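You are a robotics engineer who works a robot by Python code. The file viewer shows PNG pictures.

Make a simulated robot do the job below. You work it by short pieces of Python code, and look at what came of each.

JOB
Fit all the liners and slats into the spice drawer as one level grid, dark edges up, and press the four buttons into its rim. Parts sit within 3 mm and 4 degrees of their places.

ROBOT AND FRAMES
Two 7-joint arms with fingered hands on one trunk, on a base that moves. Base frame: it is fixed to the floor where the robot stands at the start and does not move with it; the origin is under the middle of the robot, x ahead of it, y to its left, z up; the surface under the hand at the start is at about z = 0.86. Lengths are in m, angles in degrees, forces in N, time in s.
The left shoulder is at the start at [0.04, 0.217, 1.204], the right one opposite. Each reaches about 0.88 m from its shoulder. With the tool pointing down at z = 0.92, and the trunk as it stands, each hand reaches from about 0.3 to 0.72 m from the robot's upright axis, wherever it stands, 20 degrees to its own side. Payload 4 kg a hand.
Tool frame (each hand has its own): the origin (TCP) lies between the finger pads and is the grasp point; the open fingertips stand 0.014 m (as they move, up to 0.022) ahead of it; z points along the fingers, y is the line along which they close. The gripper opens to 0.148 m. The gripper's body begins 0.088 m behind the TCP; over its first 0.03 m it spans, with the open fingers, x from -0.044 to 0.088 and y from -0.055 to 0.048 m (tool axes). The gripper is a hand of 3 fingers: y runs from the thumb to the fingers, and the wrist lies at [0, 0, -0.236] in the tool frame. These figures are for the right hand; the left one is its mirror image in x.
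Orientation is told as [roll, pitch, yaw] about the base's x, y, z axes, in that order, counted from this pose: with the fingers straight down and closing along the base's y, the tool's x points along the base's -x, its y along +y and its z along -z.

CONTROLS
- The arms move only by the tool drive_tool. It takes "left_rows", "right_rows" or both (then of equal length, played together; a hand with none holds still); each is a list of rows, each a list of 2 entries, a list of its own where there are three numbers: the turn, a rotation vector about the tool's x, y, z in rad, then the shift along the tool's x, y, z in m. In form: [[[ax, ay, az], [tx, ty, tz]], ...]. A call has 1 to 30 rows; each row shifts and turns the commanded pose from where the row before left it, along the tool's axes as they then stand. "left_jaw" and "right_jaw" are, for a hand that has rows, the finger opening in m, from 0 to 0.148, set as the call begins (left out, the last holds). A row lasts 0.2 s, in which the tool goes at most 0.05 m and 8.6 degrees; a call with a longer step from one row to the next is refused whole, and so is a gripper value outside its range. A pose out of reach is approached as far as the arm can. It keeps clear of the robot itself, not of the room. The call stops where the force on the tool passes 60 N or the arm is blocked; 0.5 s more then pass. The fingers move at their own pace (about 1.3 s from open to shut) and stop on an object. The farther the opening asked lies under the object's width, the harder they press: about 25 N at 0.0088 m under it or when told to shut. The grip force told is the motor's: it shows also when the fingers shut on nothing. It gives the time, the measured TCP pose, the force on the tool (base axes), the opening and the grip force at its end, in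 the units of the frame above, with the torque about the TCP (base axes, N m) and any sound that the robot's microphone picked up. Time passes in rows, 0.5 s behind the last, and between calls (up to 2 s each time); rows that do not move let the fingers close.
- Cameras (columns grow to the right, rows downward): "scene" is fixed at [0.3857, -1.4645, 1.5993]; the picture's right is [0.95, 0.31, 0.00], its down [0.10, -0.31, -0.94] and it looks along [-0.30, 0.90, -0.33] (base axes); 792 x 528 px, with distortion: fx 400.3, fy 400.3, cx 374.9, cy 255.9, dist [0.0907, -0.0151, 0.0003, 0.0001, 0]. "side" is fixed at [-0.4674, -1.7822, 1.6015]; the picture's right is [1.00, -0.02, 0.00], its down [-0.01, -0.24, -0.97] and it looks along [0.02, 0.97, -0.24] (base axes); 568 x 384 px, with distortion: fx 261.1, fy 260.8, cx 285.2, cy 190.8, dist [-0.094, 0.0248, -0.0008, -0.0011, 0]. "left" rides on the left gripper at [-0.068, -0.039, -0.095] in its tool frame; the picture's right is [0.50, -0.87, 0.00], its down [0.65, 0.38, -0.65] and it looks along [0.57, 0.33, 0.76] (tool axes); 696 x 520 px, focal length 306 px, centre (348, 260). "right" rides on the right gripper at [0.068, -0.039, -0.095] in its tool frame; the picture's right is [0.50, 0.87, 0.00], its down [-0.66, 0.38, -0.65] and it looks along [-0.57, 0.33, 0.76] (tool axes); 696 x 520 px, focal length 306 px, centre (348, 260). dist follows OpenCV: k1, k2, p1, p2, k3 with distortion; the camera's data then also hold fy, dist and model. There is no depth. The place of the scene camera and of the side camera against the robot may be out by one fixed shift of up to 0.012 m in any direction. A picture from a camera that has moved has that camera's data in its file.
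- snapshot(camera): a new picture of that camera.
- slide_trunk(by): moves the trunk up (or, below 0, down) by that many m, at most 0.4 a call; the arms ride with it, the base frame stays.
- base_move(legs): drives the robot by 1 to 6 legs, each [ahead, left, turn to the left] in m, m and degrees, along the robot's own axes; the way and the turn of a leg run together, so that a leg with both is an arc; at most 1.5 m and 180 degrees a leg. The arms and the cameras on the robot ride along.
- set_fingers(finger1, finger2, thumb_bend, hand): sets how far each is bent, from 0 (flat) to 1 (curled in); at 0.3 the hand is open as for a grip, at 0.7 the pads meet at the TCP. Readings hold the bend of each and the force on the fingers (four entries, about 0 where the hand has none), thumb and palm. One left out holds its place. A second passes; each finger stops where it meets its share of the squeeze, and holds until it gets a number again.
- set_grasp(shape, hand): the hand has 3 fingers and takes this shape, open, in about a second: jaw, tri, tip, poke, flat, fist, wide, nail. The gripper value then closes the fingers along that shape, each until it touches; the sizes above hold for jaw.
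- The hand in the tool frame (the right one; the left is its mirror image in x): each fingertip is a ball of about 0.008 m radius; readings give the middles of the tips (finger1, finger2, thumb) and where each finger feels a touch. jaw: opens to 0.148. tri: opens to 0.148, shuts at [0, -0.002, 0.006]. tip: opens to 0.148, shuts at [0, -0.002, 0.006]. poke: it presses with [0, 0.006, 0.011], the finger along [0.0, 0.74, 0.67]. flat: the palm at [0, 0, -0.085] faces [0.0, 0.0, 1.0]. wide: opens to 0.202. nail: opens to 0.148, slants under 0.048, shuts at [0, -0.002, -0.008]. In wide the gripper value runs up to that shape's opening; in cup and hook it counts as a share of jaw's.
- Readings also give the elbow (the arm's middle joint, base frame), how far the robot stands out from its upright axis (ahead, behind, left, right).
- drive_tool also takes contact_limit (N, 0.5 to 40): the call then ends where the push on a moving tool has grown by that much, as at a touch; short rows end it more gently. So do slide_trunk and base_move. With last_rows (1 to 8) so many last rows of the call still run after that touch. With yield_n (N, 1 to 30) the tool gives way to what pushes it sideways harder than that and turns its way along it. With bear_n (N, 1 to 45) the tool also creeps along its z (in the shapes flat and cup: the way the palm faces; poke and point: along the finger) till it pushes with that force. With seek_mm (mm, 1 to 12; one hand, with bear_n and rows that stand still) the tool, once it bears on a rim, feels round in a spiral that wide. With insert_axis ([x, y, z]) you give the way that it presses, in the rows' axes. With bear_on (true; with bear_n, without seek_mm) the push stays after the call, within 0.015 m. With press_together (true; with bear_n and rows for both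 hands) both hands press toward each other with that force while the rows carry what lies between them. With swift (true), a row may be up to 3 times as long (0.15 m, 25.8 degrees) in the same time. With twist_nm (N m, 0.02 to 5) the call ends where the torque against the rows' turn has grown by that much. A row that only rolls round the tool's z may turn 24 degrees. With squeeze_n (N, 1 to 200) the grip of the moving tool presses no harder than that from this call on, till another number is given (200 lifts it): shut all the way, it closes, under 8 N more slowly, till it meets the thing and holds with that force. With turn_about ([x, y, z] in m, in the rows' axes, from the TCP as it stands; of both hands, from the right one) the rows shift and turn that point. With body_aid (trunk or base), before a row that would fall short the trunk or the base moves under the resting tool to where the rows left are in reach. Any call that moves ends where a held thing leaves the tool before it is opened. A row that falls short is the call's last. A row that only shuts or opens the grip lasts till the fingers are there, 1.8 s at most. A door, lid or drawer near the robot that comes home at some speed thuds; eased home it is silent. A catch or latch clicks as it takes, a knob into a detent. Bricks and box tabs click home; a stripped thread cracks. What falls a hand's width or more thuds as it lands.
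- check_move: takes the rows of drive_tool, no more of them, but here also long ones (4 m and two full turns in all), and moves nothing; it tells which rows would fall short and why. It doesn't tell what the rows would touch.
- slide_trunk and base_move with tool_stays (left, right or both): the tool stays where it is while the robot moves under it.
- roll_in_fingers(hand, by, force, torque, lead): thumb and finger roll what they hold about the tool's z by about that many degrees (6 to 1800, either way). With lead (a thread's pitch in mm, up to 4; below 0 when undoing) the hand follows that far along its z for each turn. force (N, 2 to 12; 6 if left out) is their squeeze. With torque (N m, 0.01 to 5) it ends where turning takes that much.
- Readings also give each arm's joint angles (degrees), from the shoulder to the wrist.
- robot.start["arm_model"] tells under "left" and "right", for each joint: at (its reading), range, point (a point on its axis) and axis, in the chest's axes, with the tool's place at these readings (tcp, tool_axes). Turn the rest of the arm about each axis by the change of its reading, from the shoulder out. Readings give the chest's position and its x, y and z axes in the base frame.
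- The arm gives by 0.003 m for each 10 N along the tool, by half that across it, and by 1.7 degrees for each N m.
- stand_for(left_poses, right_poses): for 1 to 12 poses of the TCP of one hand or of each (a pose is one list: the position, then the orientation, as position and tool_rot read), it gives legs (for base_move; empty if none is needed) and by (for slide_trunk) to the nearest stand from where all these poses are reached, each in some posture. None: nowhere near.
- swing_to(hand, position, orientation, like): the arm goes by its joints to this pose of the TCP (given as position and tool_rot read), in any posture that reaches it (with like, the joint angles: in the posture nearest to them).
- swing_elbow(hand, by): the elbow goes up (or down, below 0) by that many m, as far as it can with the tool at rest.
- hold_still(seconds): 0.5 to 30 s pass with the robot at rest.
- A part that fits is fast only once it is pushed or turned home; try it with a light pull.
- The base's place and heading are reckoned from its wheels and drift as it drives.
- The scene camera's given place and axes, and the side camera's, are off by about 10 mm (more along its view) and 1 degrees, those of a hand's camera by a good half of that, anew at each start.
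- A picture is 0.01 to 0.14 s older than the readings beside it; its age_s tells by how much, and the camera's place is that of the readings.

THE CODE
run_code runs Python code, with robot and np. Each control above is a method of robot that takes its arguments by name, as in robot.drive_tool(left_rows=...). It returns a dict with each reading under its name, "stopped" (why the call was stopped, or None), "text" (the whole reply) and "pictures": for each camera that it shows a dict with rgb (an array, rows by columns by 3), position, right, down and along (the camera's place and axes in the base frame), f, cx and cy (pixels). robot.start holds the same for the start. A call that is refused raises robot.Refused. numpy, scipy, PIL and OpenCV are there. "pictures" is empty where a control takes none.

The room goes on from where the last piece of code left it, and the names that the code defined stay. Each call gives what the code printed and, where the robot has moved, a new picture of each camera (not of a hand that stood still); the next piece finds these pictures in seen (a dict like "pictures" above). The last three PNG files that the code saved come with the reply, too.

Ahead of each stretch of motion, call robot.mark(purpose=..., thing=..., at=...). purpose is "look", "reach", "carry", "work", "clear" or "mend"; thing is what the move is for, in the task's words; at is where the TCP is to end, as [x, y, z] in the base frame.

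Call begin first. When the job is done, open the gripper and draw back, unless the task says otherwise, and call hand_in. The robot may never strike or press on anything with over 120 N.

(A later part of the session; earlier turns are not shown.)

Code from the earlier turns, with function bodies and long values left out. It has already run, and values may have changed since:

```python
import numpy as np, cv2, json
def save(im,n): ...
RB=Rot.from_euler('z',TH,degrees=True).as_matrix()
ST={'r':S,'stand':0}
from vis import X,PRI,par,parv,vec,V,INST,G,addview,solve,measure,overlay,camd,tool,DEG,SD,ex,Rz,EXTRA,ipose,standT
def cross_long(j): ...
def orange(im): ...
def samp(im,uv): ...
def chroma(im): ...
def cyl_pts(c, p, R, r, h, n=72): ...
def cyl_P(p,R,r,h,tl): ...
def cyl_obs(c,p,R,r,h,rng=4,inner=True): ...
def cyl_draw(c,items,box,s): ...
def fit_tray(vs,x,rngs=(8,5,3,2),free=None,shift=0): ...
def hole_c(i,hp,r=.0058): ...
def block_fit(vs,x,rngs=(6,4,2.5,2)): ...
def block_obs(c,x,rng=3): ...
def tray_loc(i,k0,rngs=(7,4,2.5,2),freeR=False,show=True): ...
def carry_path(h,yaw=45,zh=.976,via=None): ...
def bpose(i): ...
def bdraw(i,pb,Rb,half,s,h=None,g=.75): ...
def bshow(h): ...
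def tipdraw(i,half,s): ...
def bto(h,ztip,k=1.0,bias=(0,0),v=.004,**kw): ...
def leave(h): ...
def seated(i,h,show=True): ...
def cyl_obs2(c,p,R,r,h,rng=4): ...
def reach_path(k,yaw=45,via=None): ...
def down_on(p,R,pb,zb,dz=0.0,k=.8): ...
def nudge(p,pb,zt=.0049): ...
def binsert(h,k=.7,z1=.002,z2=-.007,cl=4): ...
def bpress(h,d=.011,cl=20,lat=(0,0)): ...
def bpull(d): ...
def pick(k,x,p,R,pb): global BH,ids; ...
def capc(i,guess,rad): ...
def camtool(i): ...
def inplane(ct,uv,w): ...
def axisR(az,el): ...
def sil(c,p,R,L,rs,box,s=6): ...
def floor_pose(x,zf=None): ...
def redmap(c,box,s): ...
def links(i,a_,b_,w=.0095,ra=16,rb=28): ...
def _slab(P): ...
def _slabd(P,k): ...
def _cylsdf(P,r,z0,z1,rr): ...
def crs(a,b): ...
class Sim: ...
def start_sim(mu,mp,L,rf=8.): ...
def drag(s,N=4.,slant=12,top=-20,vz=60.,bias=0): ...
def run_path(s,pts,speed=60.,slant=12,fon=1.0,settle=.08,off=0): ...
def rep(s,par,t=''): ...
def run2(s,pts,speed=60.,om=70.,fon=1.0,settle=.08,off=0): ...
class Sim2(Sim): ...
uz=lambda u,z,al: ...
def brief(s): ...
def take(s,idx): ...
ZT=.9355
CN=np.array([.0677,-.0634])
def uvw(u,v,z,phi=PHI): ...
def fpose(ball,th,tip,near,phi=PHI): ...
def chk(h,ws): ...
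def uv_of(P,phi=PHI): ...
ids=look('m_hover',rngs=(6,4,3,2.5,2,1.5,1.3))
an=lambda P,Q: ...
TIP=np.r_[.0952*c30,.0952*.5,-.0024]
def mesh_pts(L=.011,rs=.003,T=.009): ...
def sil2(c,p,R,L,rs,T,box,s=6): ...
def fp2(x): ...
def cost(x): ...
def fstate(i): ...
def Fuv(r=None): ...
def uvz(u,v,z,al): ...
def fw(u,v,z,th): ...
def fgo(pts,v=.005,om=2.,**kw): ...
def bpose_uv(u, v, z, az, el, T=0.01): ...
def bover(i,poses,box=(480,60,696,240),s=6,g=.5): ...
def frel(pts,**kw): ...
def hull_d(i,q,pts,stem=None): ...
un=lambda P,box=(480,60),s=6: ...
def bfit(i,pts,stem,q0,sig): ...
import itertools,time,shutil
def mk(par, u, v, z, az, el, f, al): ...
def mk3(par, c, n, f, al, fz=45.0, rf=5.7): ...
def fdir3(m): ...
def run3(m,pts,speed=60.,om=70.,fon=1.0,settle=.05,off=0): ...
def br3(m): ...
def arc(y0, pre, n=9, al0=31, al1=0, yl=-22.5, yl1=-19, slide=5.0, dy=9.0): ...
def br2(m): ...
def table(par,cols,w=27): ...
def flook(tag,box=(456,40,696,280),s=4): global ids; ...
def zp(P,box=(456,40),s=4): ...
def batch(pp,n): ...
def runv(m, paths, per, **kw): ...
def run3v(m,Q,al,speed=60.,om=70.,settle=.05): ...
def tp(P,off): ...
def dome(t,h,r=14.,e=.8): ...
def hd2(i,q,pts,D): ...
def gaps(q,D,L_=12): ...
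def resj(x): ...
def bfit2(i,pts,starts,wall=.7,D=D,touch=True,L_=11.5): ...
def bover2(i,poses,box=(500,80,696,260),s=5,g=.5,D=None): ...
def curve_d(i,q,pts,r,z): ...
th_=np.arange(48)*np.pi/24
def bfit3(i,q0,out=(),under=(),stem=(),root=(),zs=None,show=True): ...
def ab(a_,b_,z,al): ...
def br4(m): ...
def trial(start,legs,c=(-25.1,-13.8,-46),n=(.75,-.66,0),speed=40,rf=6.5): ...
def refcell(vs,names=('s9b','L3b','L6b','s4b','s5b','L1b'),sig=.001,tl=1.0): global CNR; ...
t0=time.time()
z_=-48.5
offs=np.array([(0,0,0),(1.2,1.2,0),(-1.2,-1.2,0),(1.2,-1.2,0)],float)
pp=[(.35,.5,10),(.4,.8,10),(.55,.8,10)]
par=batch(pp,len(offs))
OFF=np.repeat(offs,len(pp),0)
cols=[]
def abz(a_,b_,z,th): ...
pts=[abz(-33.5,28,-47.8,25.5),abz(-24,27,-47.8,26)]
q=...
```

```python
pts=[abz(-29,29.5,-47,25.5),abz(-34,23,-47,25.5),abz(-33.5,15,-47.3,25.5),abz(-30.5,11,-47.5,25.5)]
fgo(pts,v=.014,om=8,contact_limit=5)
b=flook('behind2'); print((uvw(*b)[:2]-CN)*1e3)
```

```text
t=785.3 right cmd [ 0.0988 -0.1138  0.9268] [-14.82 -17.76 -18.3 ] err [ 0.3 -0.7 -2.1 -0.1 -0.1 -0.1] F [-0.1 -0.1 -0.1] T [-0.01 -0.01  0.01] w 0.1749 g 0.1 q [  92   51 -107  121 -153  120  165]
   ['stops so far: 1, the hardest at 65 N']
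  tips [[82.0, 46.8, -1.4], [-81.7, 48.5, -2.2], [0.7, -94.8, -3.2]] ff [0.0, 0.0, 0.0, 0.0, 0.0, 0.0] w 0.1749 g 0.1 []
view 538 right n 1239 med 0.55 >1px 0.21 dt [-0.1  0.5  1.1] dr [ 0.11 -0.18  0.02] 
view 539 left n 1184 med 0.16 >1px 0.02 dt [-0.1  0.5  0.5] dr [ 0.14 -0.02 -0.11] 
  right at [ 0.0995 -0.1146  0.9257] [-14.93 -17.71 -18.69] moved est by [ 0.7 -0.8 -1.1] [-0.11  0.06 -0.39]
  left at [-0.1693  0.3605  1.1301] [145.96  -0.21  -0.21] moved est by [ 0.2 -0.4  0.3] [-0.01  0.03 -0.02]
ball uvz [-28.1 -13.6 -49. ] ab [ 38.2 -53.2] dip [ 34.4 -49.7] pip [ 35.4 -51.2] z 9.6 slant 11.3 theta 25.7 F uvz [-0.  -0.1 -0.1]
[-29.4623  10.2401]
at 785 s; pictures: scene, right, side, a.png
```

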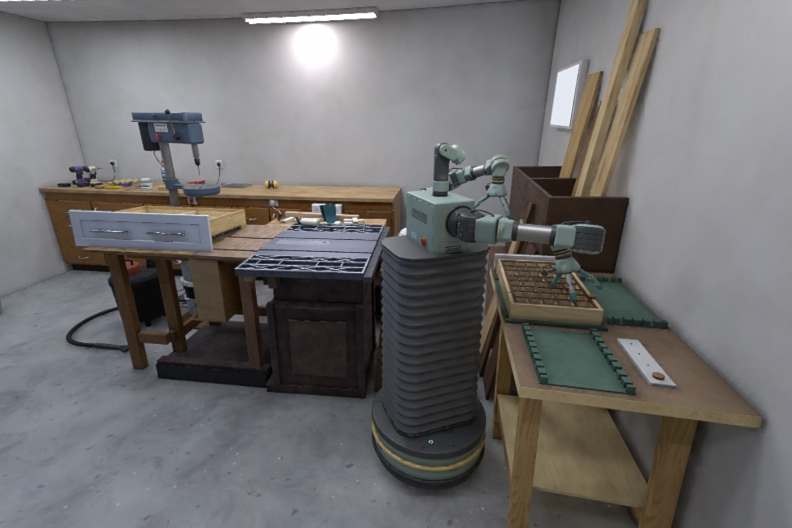

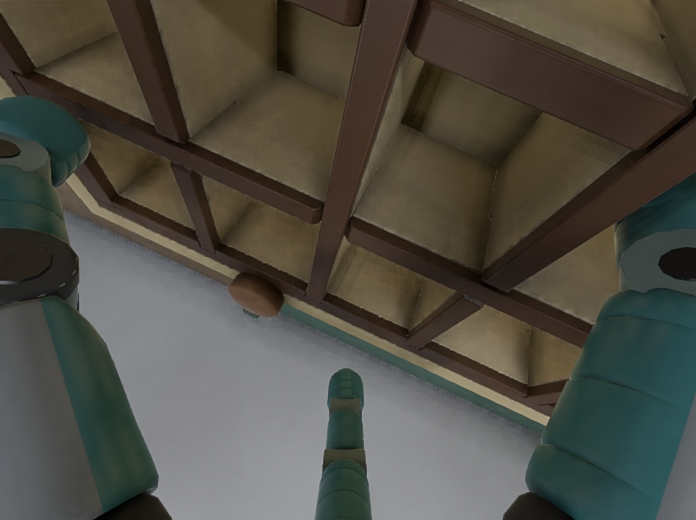

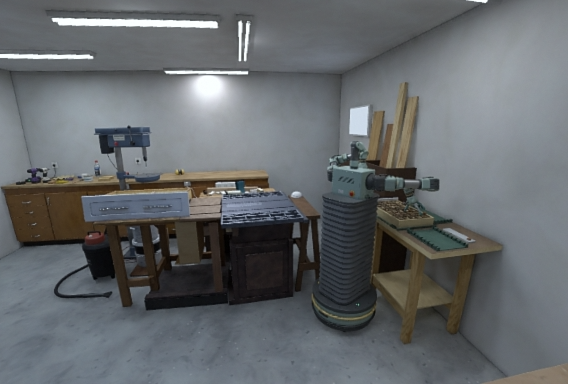

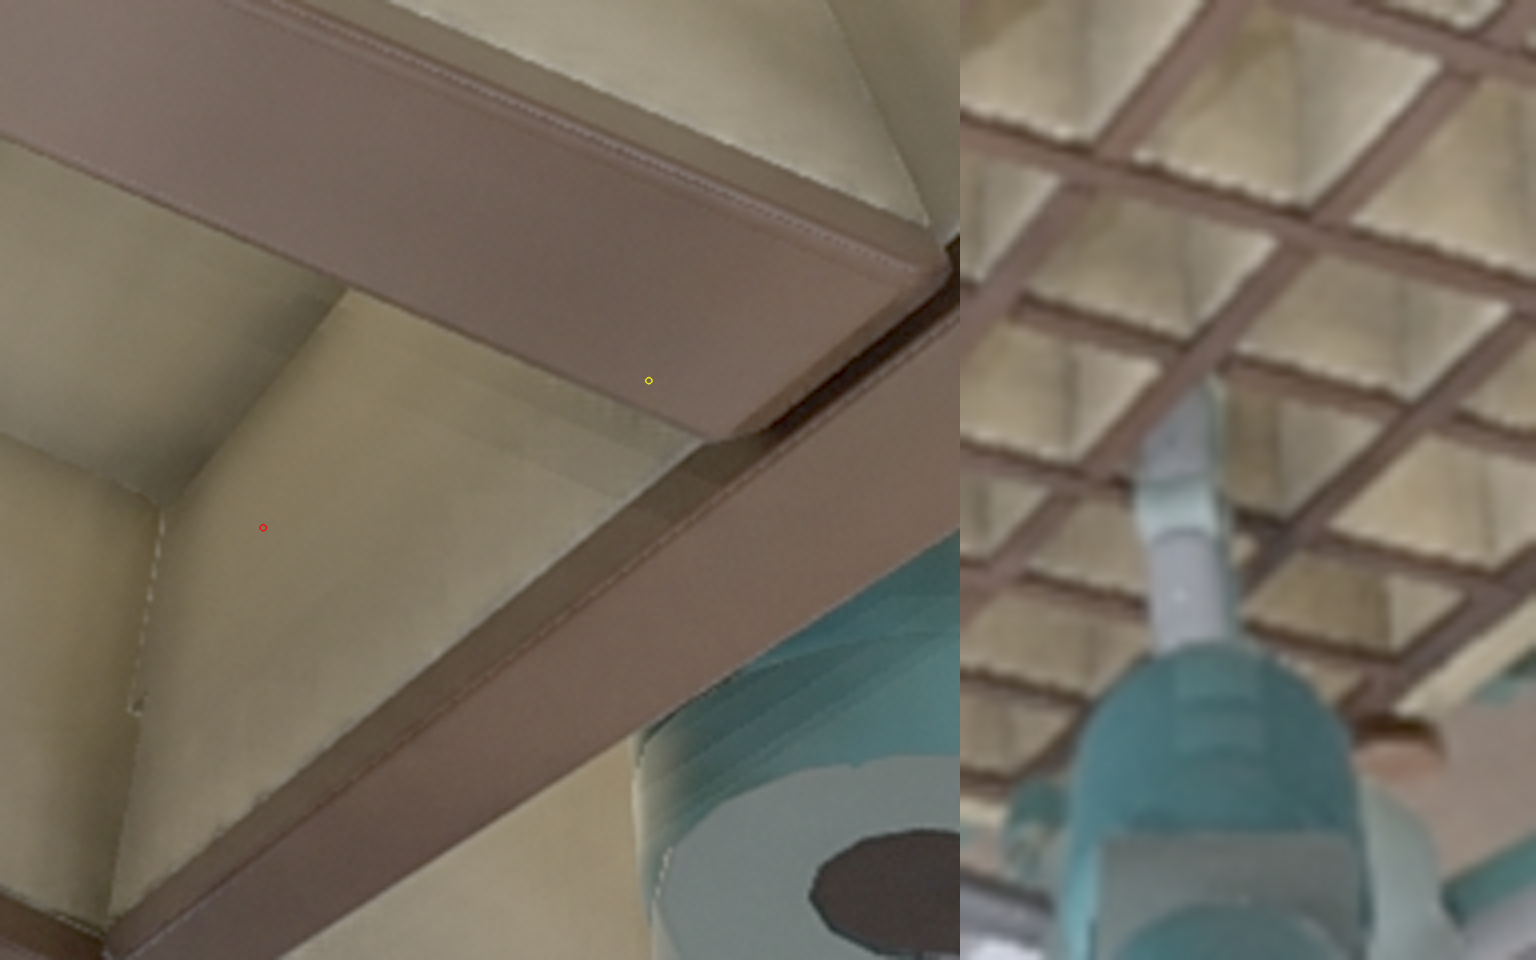

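```python
pts=[abz(-23,16,-47.8,28),abz(-17.5,20,-47.8,31),abz(-12.5,22,-47.8,34)]
fgo(pts,v=.008,om=8,contact_limit=5)
b=flook('flat'); print((uvw(*b)[:2]-CN)*1e3)
```

```text
t=787.3 right cmd [ 0.1118 -0.0983  0.9389] [-14.93 -23.54 -24.53] err [-0.9  1.8 -2.4  0.5 -0.3  0.1] F [-1.5 -1.4  1.4] T [-0.    0.12  0.08] w 0.1759 g 0.0 q [  95   43 -112  118 -157  126  166]
   ['stops so far: 1, the hardest at 65 N']
  tips [[84.0, 47.9, -2.6], [-81.7, 48.5, -2.2], [0.7, -94.8, -3.2]] ff [1.8, 0.0, 0.0, 0.0, 0.0, 0.1] w 0.1759 g 0.0 [('right_touch', [[0.078, 0.0491, -0.0015], None, None])]
view 540 right n 1095 med 0.36 >1px 0.11 dt [1.  0.1 1. ] dr [-0.01 -0.18 -0.  ] 
view 541 left n 1168 med 0.16 >1px 0.02 dt [0.1 0.6 0.4] dr [ 0.13 -0.02 -0.11] 
  right at [ 0.1124 -0.0978  0.9381] [-14.61 -23.95 -24.42] moved est by [ 0.5  0.5 -0.8] [ 0.31 -0.41  0.11]
  left at [-0.1696  0.3608  1.1298] [145.95  -0.23  -0.21] moved est by [-0.3  0.3 -0.2] [-0.01 -0.02 -0.01]
ball uvz [-24.2   6.8 -48.9] ab [ 55.4 -41.5] dip [ 49.  -35.3] pip [ 46.8 -33.1] z 8.5 slant 19.8 theta 34.2 F uvz [-0.1 -2.1  1.4]
[-12.3159  21.919 ]
at 787 s; pictures: scene, right, side, a.png
```

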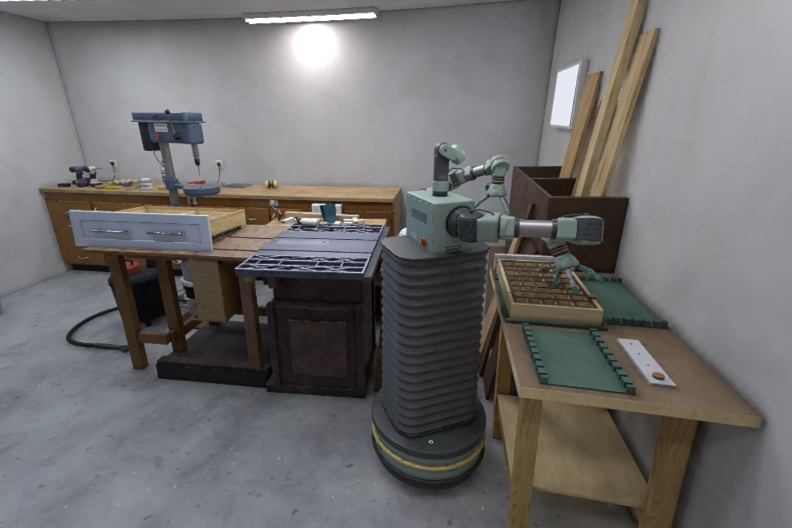

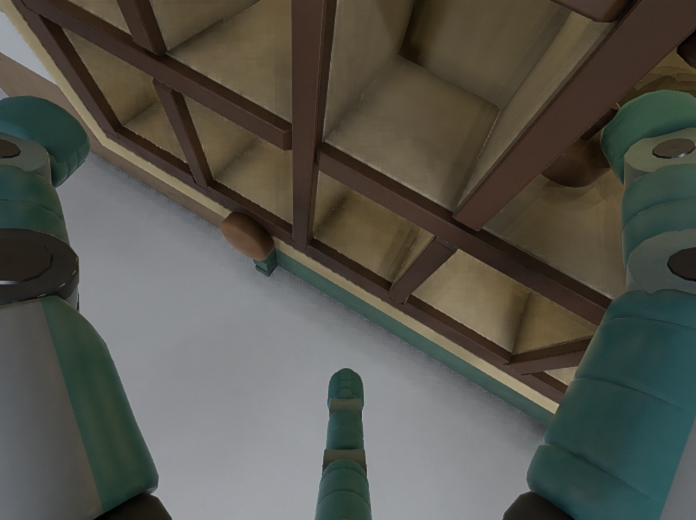

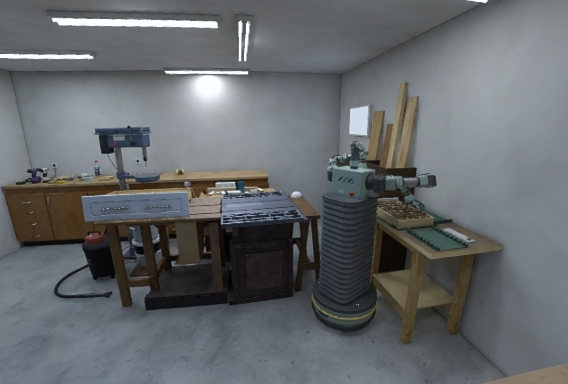

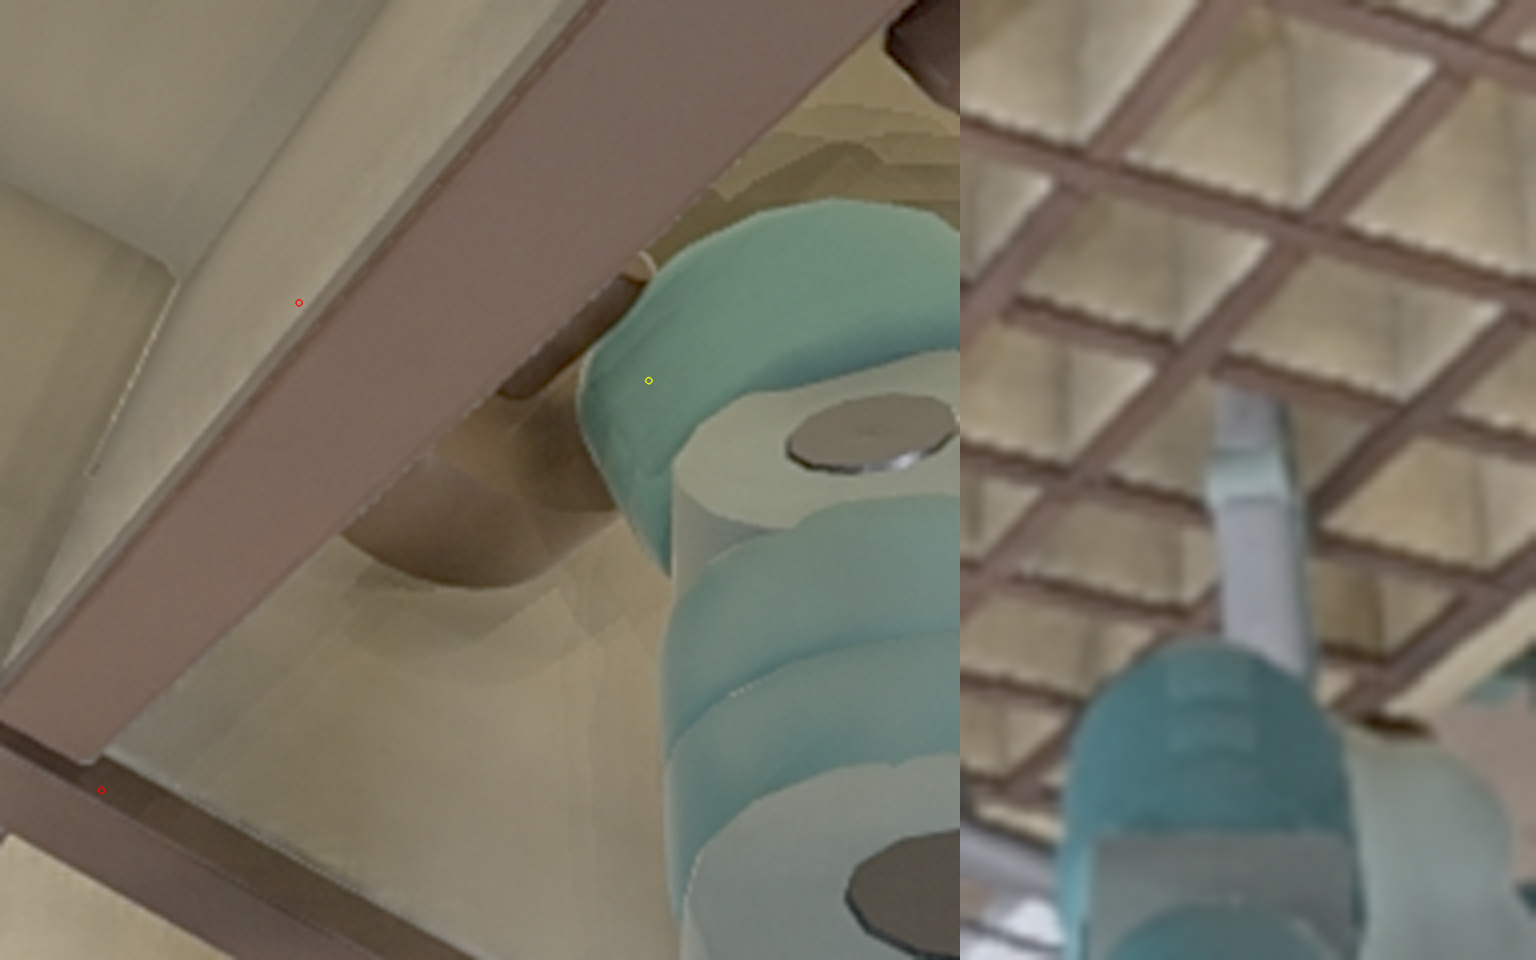

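```python
STEM=np.vstack([np.c_[2.8*np.cos(th_),2.8*np.sin(th_),0*th_+z] for z in (0,-10.)])*1e-3
q=bfit3(ids[0],(-15,4,-46,-135,0),zp([(345,535),(400,570),(470,587),(530,578),(580,540),(612,515)]),zp([(435,458),(480,490),(540,508),(590,510)]),zp([(530,392),(560,368),(610,325),(640,295),(642,253),(655,268)]),zp([(500,392),(515,398)]))
save(bover2(ids[0],[q],box=(500,60,696,230),s=6),'a.png')
```

```text
cost 7.1 q [ -15.5    3.1  -47.8 -137.     1. ] ab rel [-8.8 13.1] n [ 1.   -0.03  0.02] gaps [-3.5 -1.2 -1.8 20.6 10.5] 
  res [ 0.   0.  -0.7 -0.6 -0.4  0.3  0.8  0.2 -0.8  0.2  1.  -0.1 -0.5 -0.5  0.2  0.3 -0.1  0.9  0.2]
at 787 s; pictures: a.png
```

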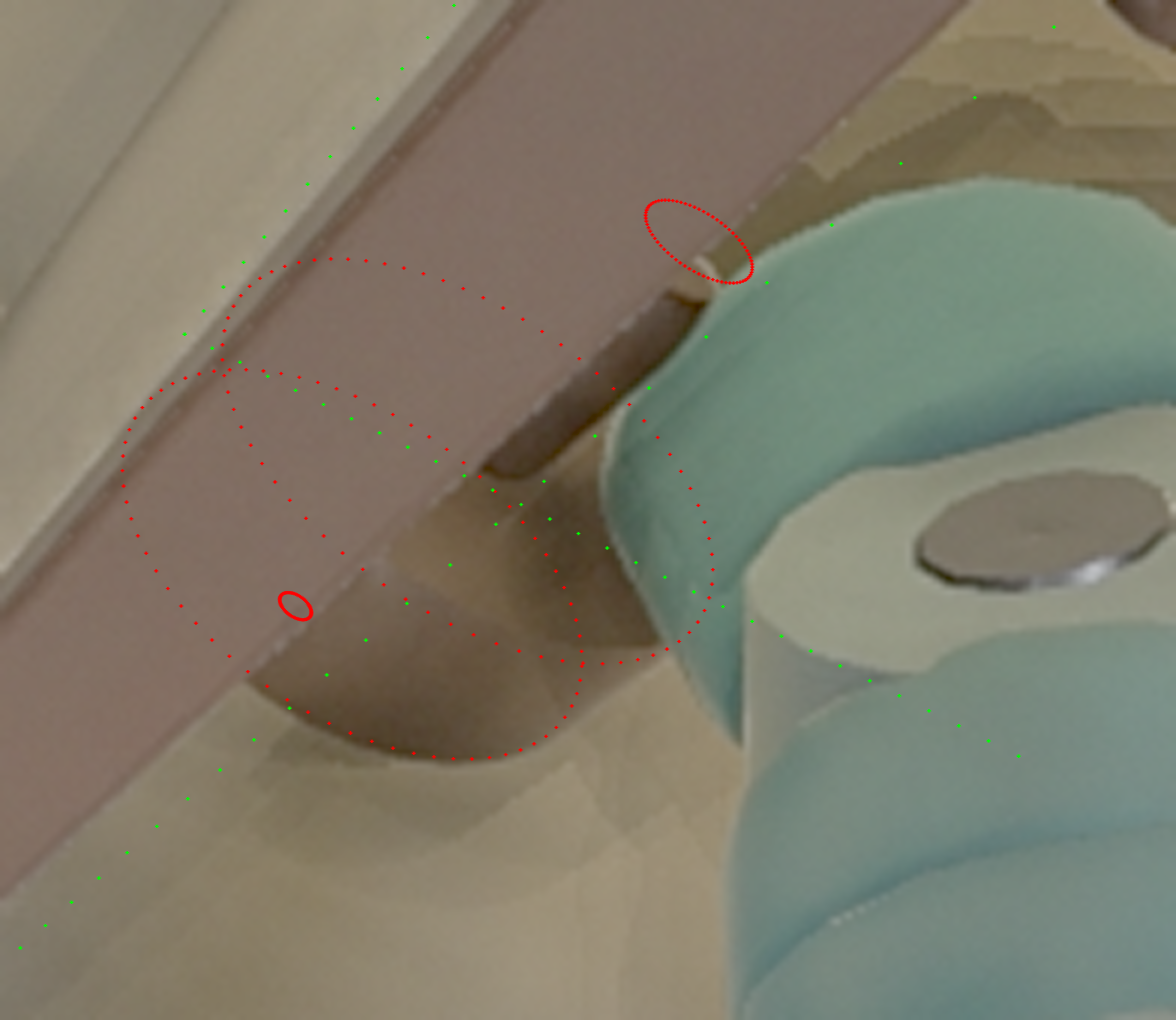

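```python
p,R=V[ids[0]]['T0']; print('kin z',((p+R@TIP)[2]-ZT)*1e3)
def frab(pts,**kw): return frel([abz(*q) for q in pts],**kw)
frab([(0,-1.5,-3.6,8),(2.8,-3,-3.2,9),(2.8,-3,13,9)],v=.008,om=8,contact_limit=9)
b=flook('up1'); print((uvw(*b)[:2]-CN)*1e3)
```

```text
kin z -49.46184537669585
t=789.2 right cmd [ 0.1087 -0.0944  0.963 ] [-14.61 -30.31 -30.78] err [-2.5  1.3  1.6  0.3 -0.2  0.4] F [-5.6  0.9 -1.7] T [-0.06  0.21  0.19] w 0.1755 g 0.0 q [ 100   37 -119  119 -161  134  167]
   ['stops so far: 1, the hardest at 65 N']
  tips [[84.0, 47.9, -2.6], [-81.7, 48.5, -2.2], [0.7, -94.8, -3.2]] ff [4.7, 0.1, 0.1, 0.1, 0.0, 0.0] w 0.1755 g 0.0 [('right_touch', [[0.0803, 0.0509, -0.0006], None, None])]
view 542 right n 953 med 0.46 >1px 0.09 dt [ 0.1 -0.5  1.6] dr [ 0.21 -0.1   0.1 ] 
view 543 left n 1180 med 0.16 >1px 0.02 dt [ 0.2  0.4 -0.1] dr [0.06 0.05 0.02] 
  right at [ 0.1067 -0.0941  0.9659] [-14.35 -30.24 -30.49] moved est by [-2.   0.3  2.9] [0.26 0.08 0.29]
  left at [-0.17    0.3613  1.1298] [145.96  -0.25  -0.24] moved est by [-0.4  0.5 -0. ] [ 0.01 -0.02 -0.02]
ball uvz [-22.    4.9 -32.7] ab [ 55.6 -44.4] dip [ 46.8 -35.5] pip [ 41.1 -29.8] z 22.3 slant 28.5 theta 42.9 F uvz [-4.6 -3.3 -1.7]
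[-12.0708  19.0348]
at 789 s; pictures: scene, right, side, a.png
```

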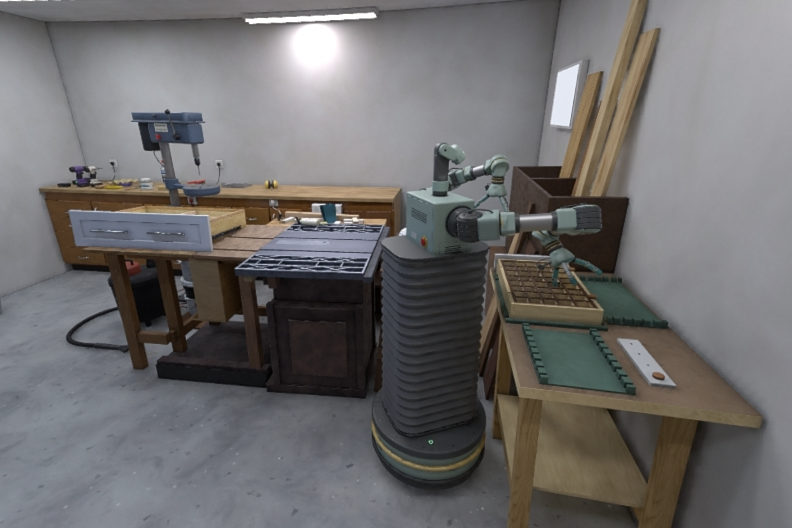

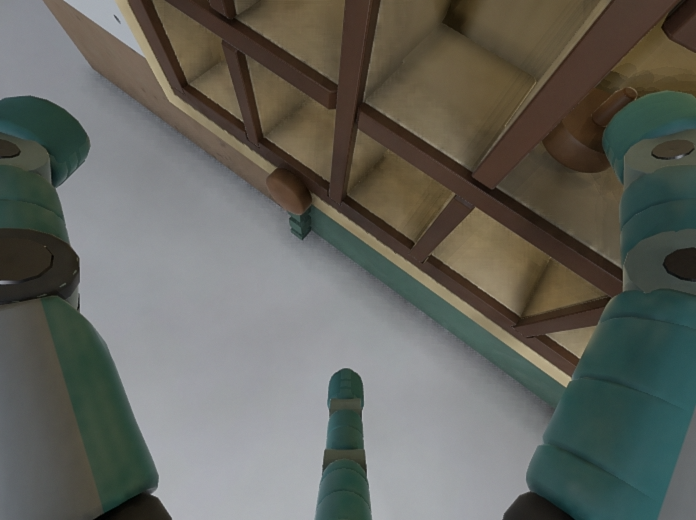

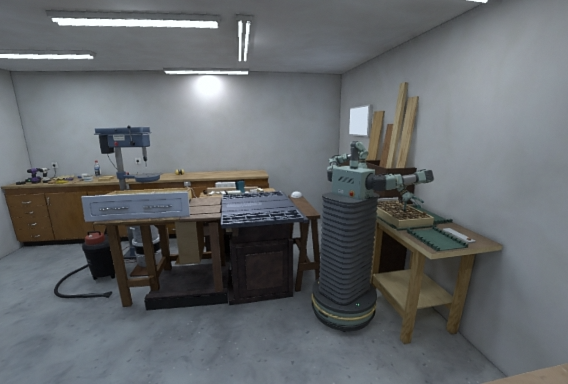

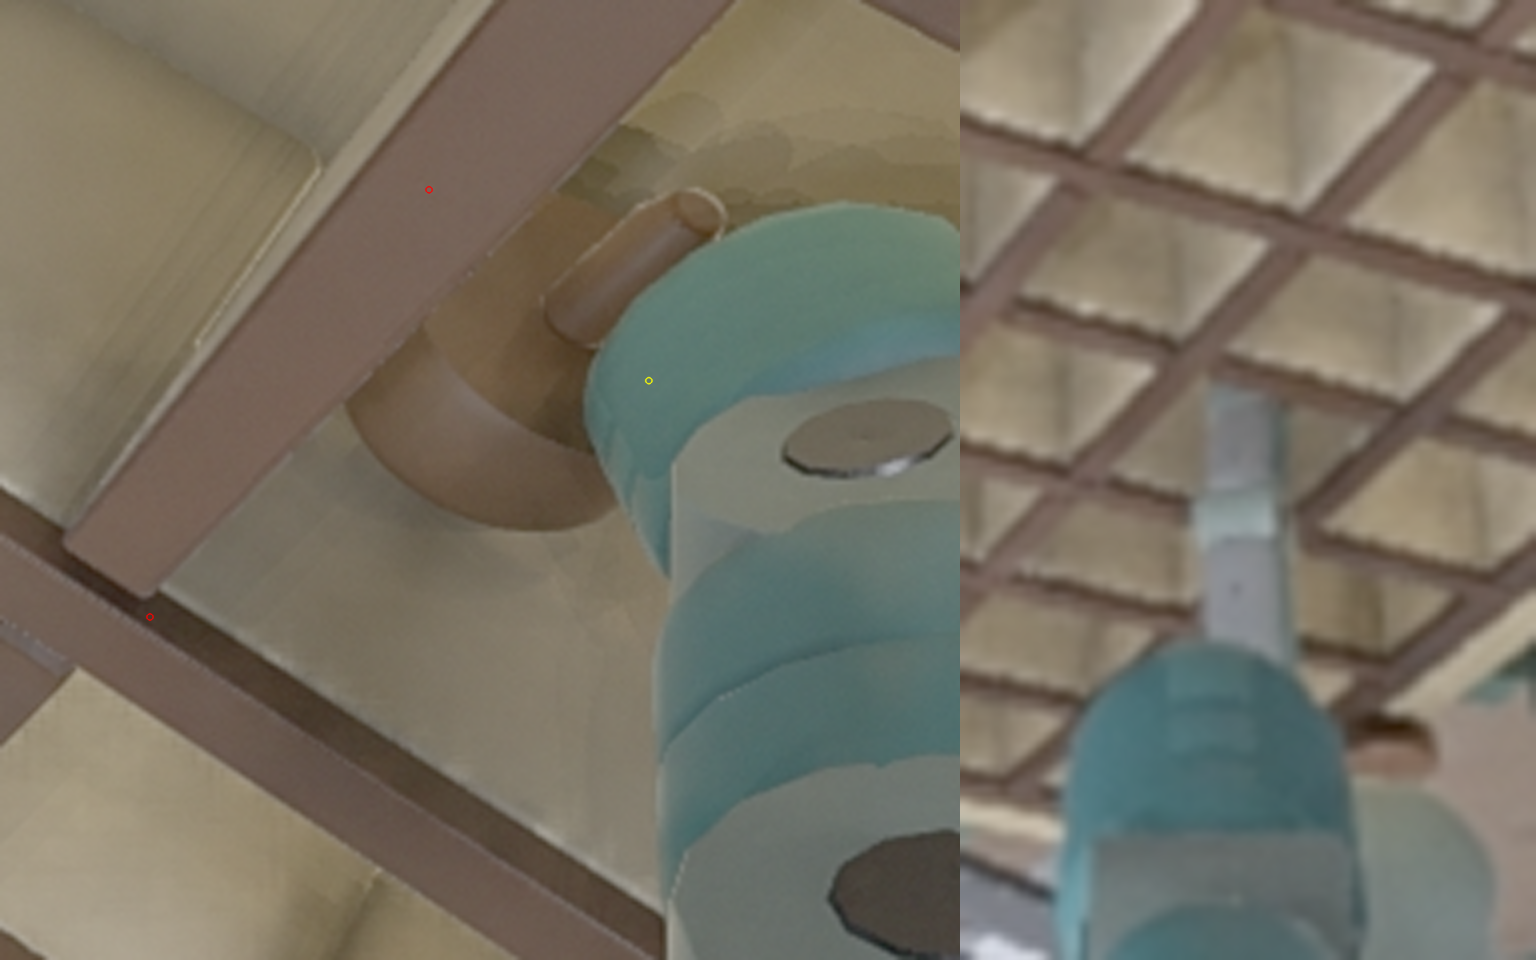

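```python
q=bfit3(ids[0],(-15,3,-28,-135,0),zp([(347,405),(380,460),(440,508),(530,531),(590,520),(612,510),(565,195),(605,210)]),zp([(430,340),(465,385),(520,425),(580,448)]),zp([(570,272),(610,235),(650,203),(690,188),(720,205),(724,228)]),zp([(545,305),(560,335),(585,347)]))
save(bover2(ids[0],[q],box=(500,50,696,220),s=6),'a.png')
def touch_w(i):
    r=ST['r']; p,R=tool(i); T_=r.get('right_touch',[None])[0]; tip=p+R@np.array(r['right_fingertips'][0])
    print('tip abz',np.r_[(tip[:2]-CN)*1e3,(tip[2]-ZT)*1e3].round(1),'touch',None if T_ is None else np.r_[((p+R@T_)[:2]-CN)*1e3,((p+R@T_)[2]-ZT)*1e3].round(1),'F abz',(np.array(r['right_force'])@RB).round(1))
touch_w(ids[0])
```

```text
cost 20.1 q [ -15.8    3.2  -39.9 -136.3   -0.3] ab rel [-8.9 13.4] n [ 1.   -0.02 -0.  ] gaps [-3.4 -0.7  6.1 20.8 10.7] 
  res [ 0.  -0.2 -1.1 -1.6 -0.7  0.1 -0.3 -0.6 -0.7  0.3  0.3  1.   1.8 -0.1 -0.4  0.3  1.4  1.2  2.5  1.   0.2 -0.4]
tip abz [-13.3  19.5 -33.6] touch [ -8.3  20.9 -33.9] F abz [-5.6  0.9 -1.7]
at 789 s; pictures: a.png
```

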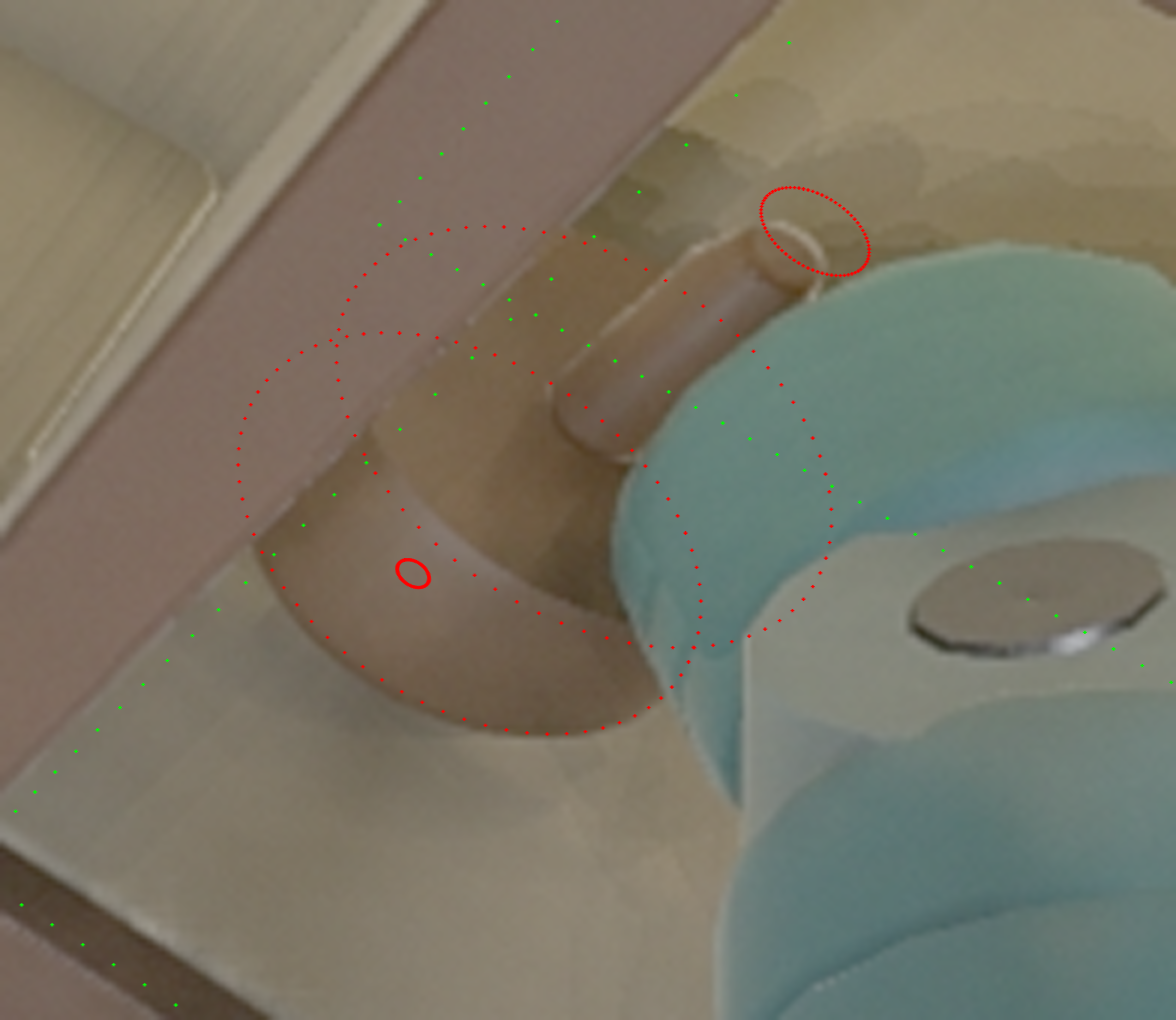

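```python
frab([(0,5.5,-11,0),(-6,6.5,-11.5,-3),(-6,8,-17.5,-5)],v=.008,om=8,contact_limit=9)
b=flook('rehold'); touch_w(ids[0])
```

```text
t=791.2 right cmd [ 0.1045 -0.0898  0.9419] [-14.35 -26.7  -26.95] err [ 1.5  0.1 -3.2 -0.1 -0.1 -0.2] F [-1.8  0.6  0. ] T [0.01 0.14 0.12] w 0.1754 g 0.0 q [  96   39 -115  118 -160  130  167]
   ['stops so far: 1, the hardest at 65 N']
  tips [[80.9, 48.6, -1.3], [-81.7, 48.5, -2.2], [0.7, -94.8, -3.2]] ff [2.0, 0.0, 0.0, 0.1, 0.0, 0.1] w 0.1754 g 0.0 [('right_touch', [[0.0756, 0.05, 0.0002], None, None])]
view 544 right n 1139 med 0.52 >1px 0.17 dt [-0.6 -0.7  2.2] dr [0.19 0.06 0.09] 
view 545 left n 1150 med 0.16 >1px 0.01 dt [ 0.3  0.5 -0. ] dr [0.07 0.06 0.01] 
  right at [ 0.1065 -0.0897  0.9406] [-14.51 -26.58 -27.22] moved est by [ 2.1  0.1 -1.4] [-0.15  0.12 -0.27]
  left at [-0.1695  0.3611  1.1299] [145.95  -0.23  -0.21] moved est by [ 0.4 -0.1  0.1] [-0.01  0.02  0.03]
ball uvz [-30.3   8.2 -51.7] ab [ 52.1 -36.1] dip [ 44.6 -28.8] pip [ 40.7 -25.1] z 4.8 slant 23.7 theta 38.0 F uvz [-1.7 -0.9  0. ]
tip abz [-13.5  27.5 -52.1] touch [ -8.   27.5 -50.9] F abz [-1.8  0.6  0. ]
at 791 s; pictures: scene, right, side, a.png
```

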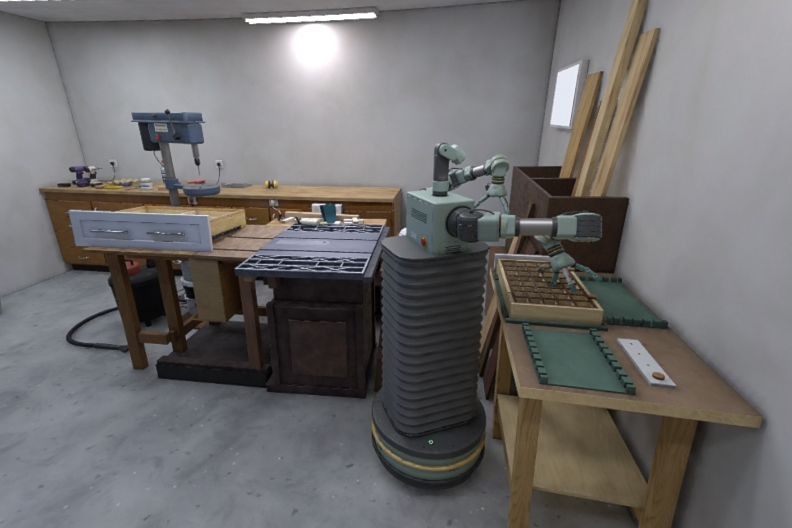

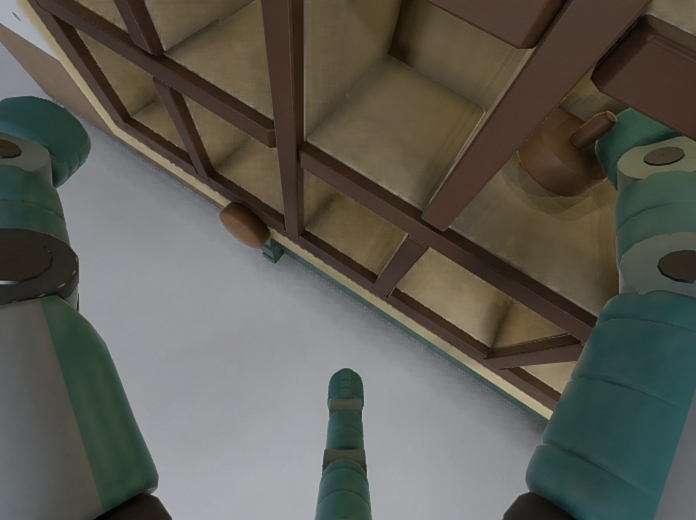

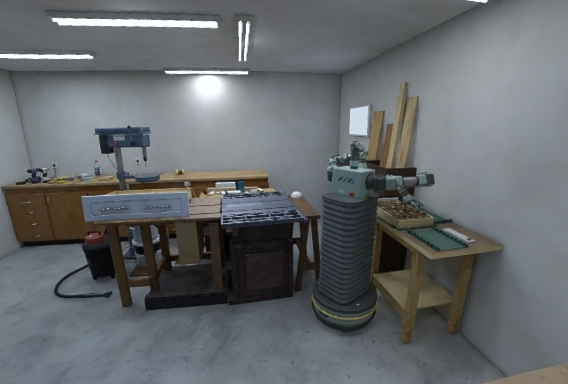

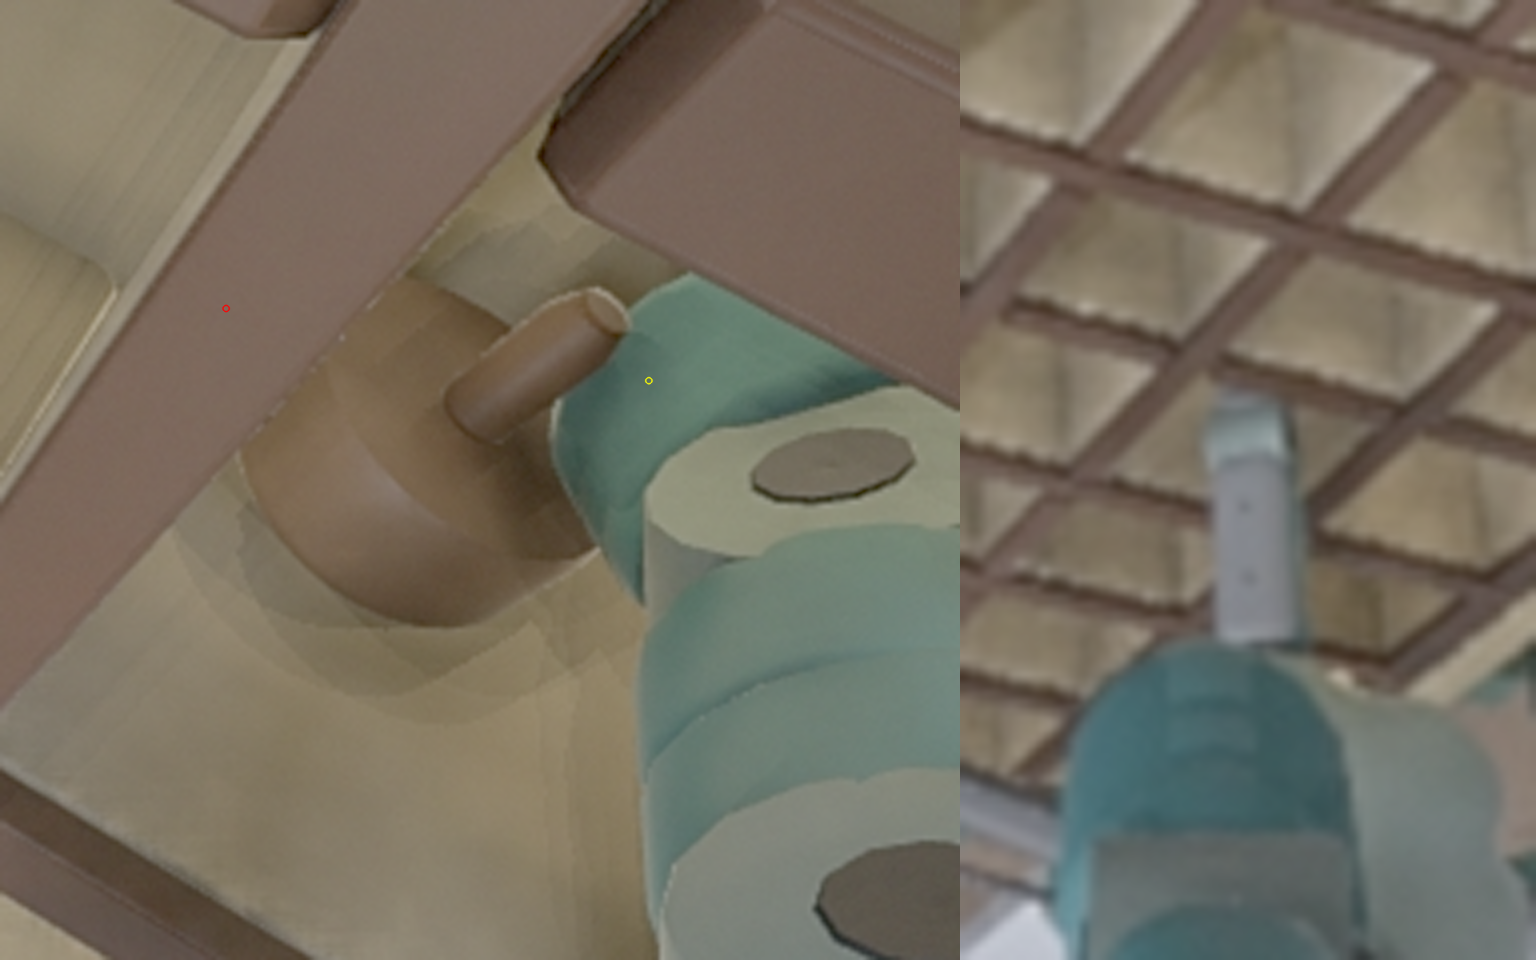

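```python
STEM=np.vstack([np.c_[r_*np.cos(th_),r_*np.sin(th_),0*th_+z] for r_,z in ((2.8,0),(2.8,-7.5),(2.0,-10.))])*1e-3
q=bfit3(ids[0],(-20,7,-46,-135,0),zp([(243,460),(270,520),(330,585),(400,620),(470,625),(520,600),(595,550),(420,278),(500,320)]),zp([(335,400),(375,460),(430,515),(500,550),(560,555)]),zp([(475,362),(530,318),(575,293),(605,290),(628,315),(590,378),(540,413)]),zp([(447,405),(465,432),(490,442)]))
p,R=V[ids[0]]['T0']; print('kin z',((p+R@TIP)[2]-ZT)*1e3)
```

```text
cost 11.4 q [ -21.     4.8  -45.5 -142.7    4. ] ab rel [-11.5  18.3] n [ 0.99 -0.13  0.07] gaps [-1.   3.3  0.5 22.9 16.9] 
  res [ 0.   0.3 -0.2 -0.6 -0.2  0.  -0.2  0.3 -0.5 -0.  -0.2  0.2  0.   1.3  2.6 -0.  -0.2 -0.2  0.   0.4 -1.  -0.9  0.5 -0.3 -0.3]
kin z -53.918402289341195
at 791 s; pictures: none, as the robot has not moved
```

```python
frab([(5,-.7,1,0),(5,-.7,22,0)],v=.008,om=8,contact_limit=9)
b=flook('up2'); touch_w(ids[0])
```

```text
t=793.9 right cmd [ 0.1115 -0.0904  0.9626] [-14.51 -26.58 -27.22] err [-1.5 -0.4 -1.8  0.3 -0.3  0.2] F [-3.4  0.2 -0.9] T [-0.02  0.19  0.21] w 0.1759 g 0.0 q [  99   40 -115  118 -158  131  165]
   ['stops so far: 1, the hardest at 65 N']
  tips [[84.0, 47.6, -2.8], [-81.7, 48.5, -2.2], [0.7, -94.8, -3.2]] ff [4.1, 0.0, 0.0, 0.0, 0.0, 0.0] w 0.1759 g 0.0 [('right_touch', [[0.0789, 0.0502, -0.0015], None, None])]
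view 546 right n 1013 med 0.45 >1px 0.10 dt [ 0.2 -0.9  2.3] dr [ 0.13 -0.12  0.02] 
view 547 left n 1191 med 0.17 >1px 0.02 dt [ 0.2  0.5 -0.1] dr [0.06 0.05 0.01] 
  right at [ 0.1103 -0.0915  0.9625] [-14.25 -26.64 -27.13] moved est by [-1.3 -1.  -0.1] [ 0.26 -0.06  0.09]
  left at [-0.1698  0.3612  1.1299] [145.95  -0.24  -0.22] moved est by [-0.2  0.  -0. ] [ 0.   -0.01 -0.02]
ball uvz [-26.5   9.2 -29.8] ab [ 55.4 -38.2] dip [ 48.  -30.8] pip [ 44.2 -27.1] z 26.8 slant 23.6 theta 38.0 F uvz [-2.6 -2.3 -0.9]
tip abz [-13.7  25.6 -30.3] touch [ -8.1  26.7 -29.4] F abz [-3.4  0.2 -0.9]
at 794 s; pictures: scene, right, side, a.png
```

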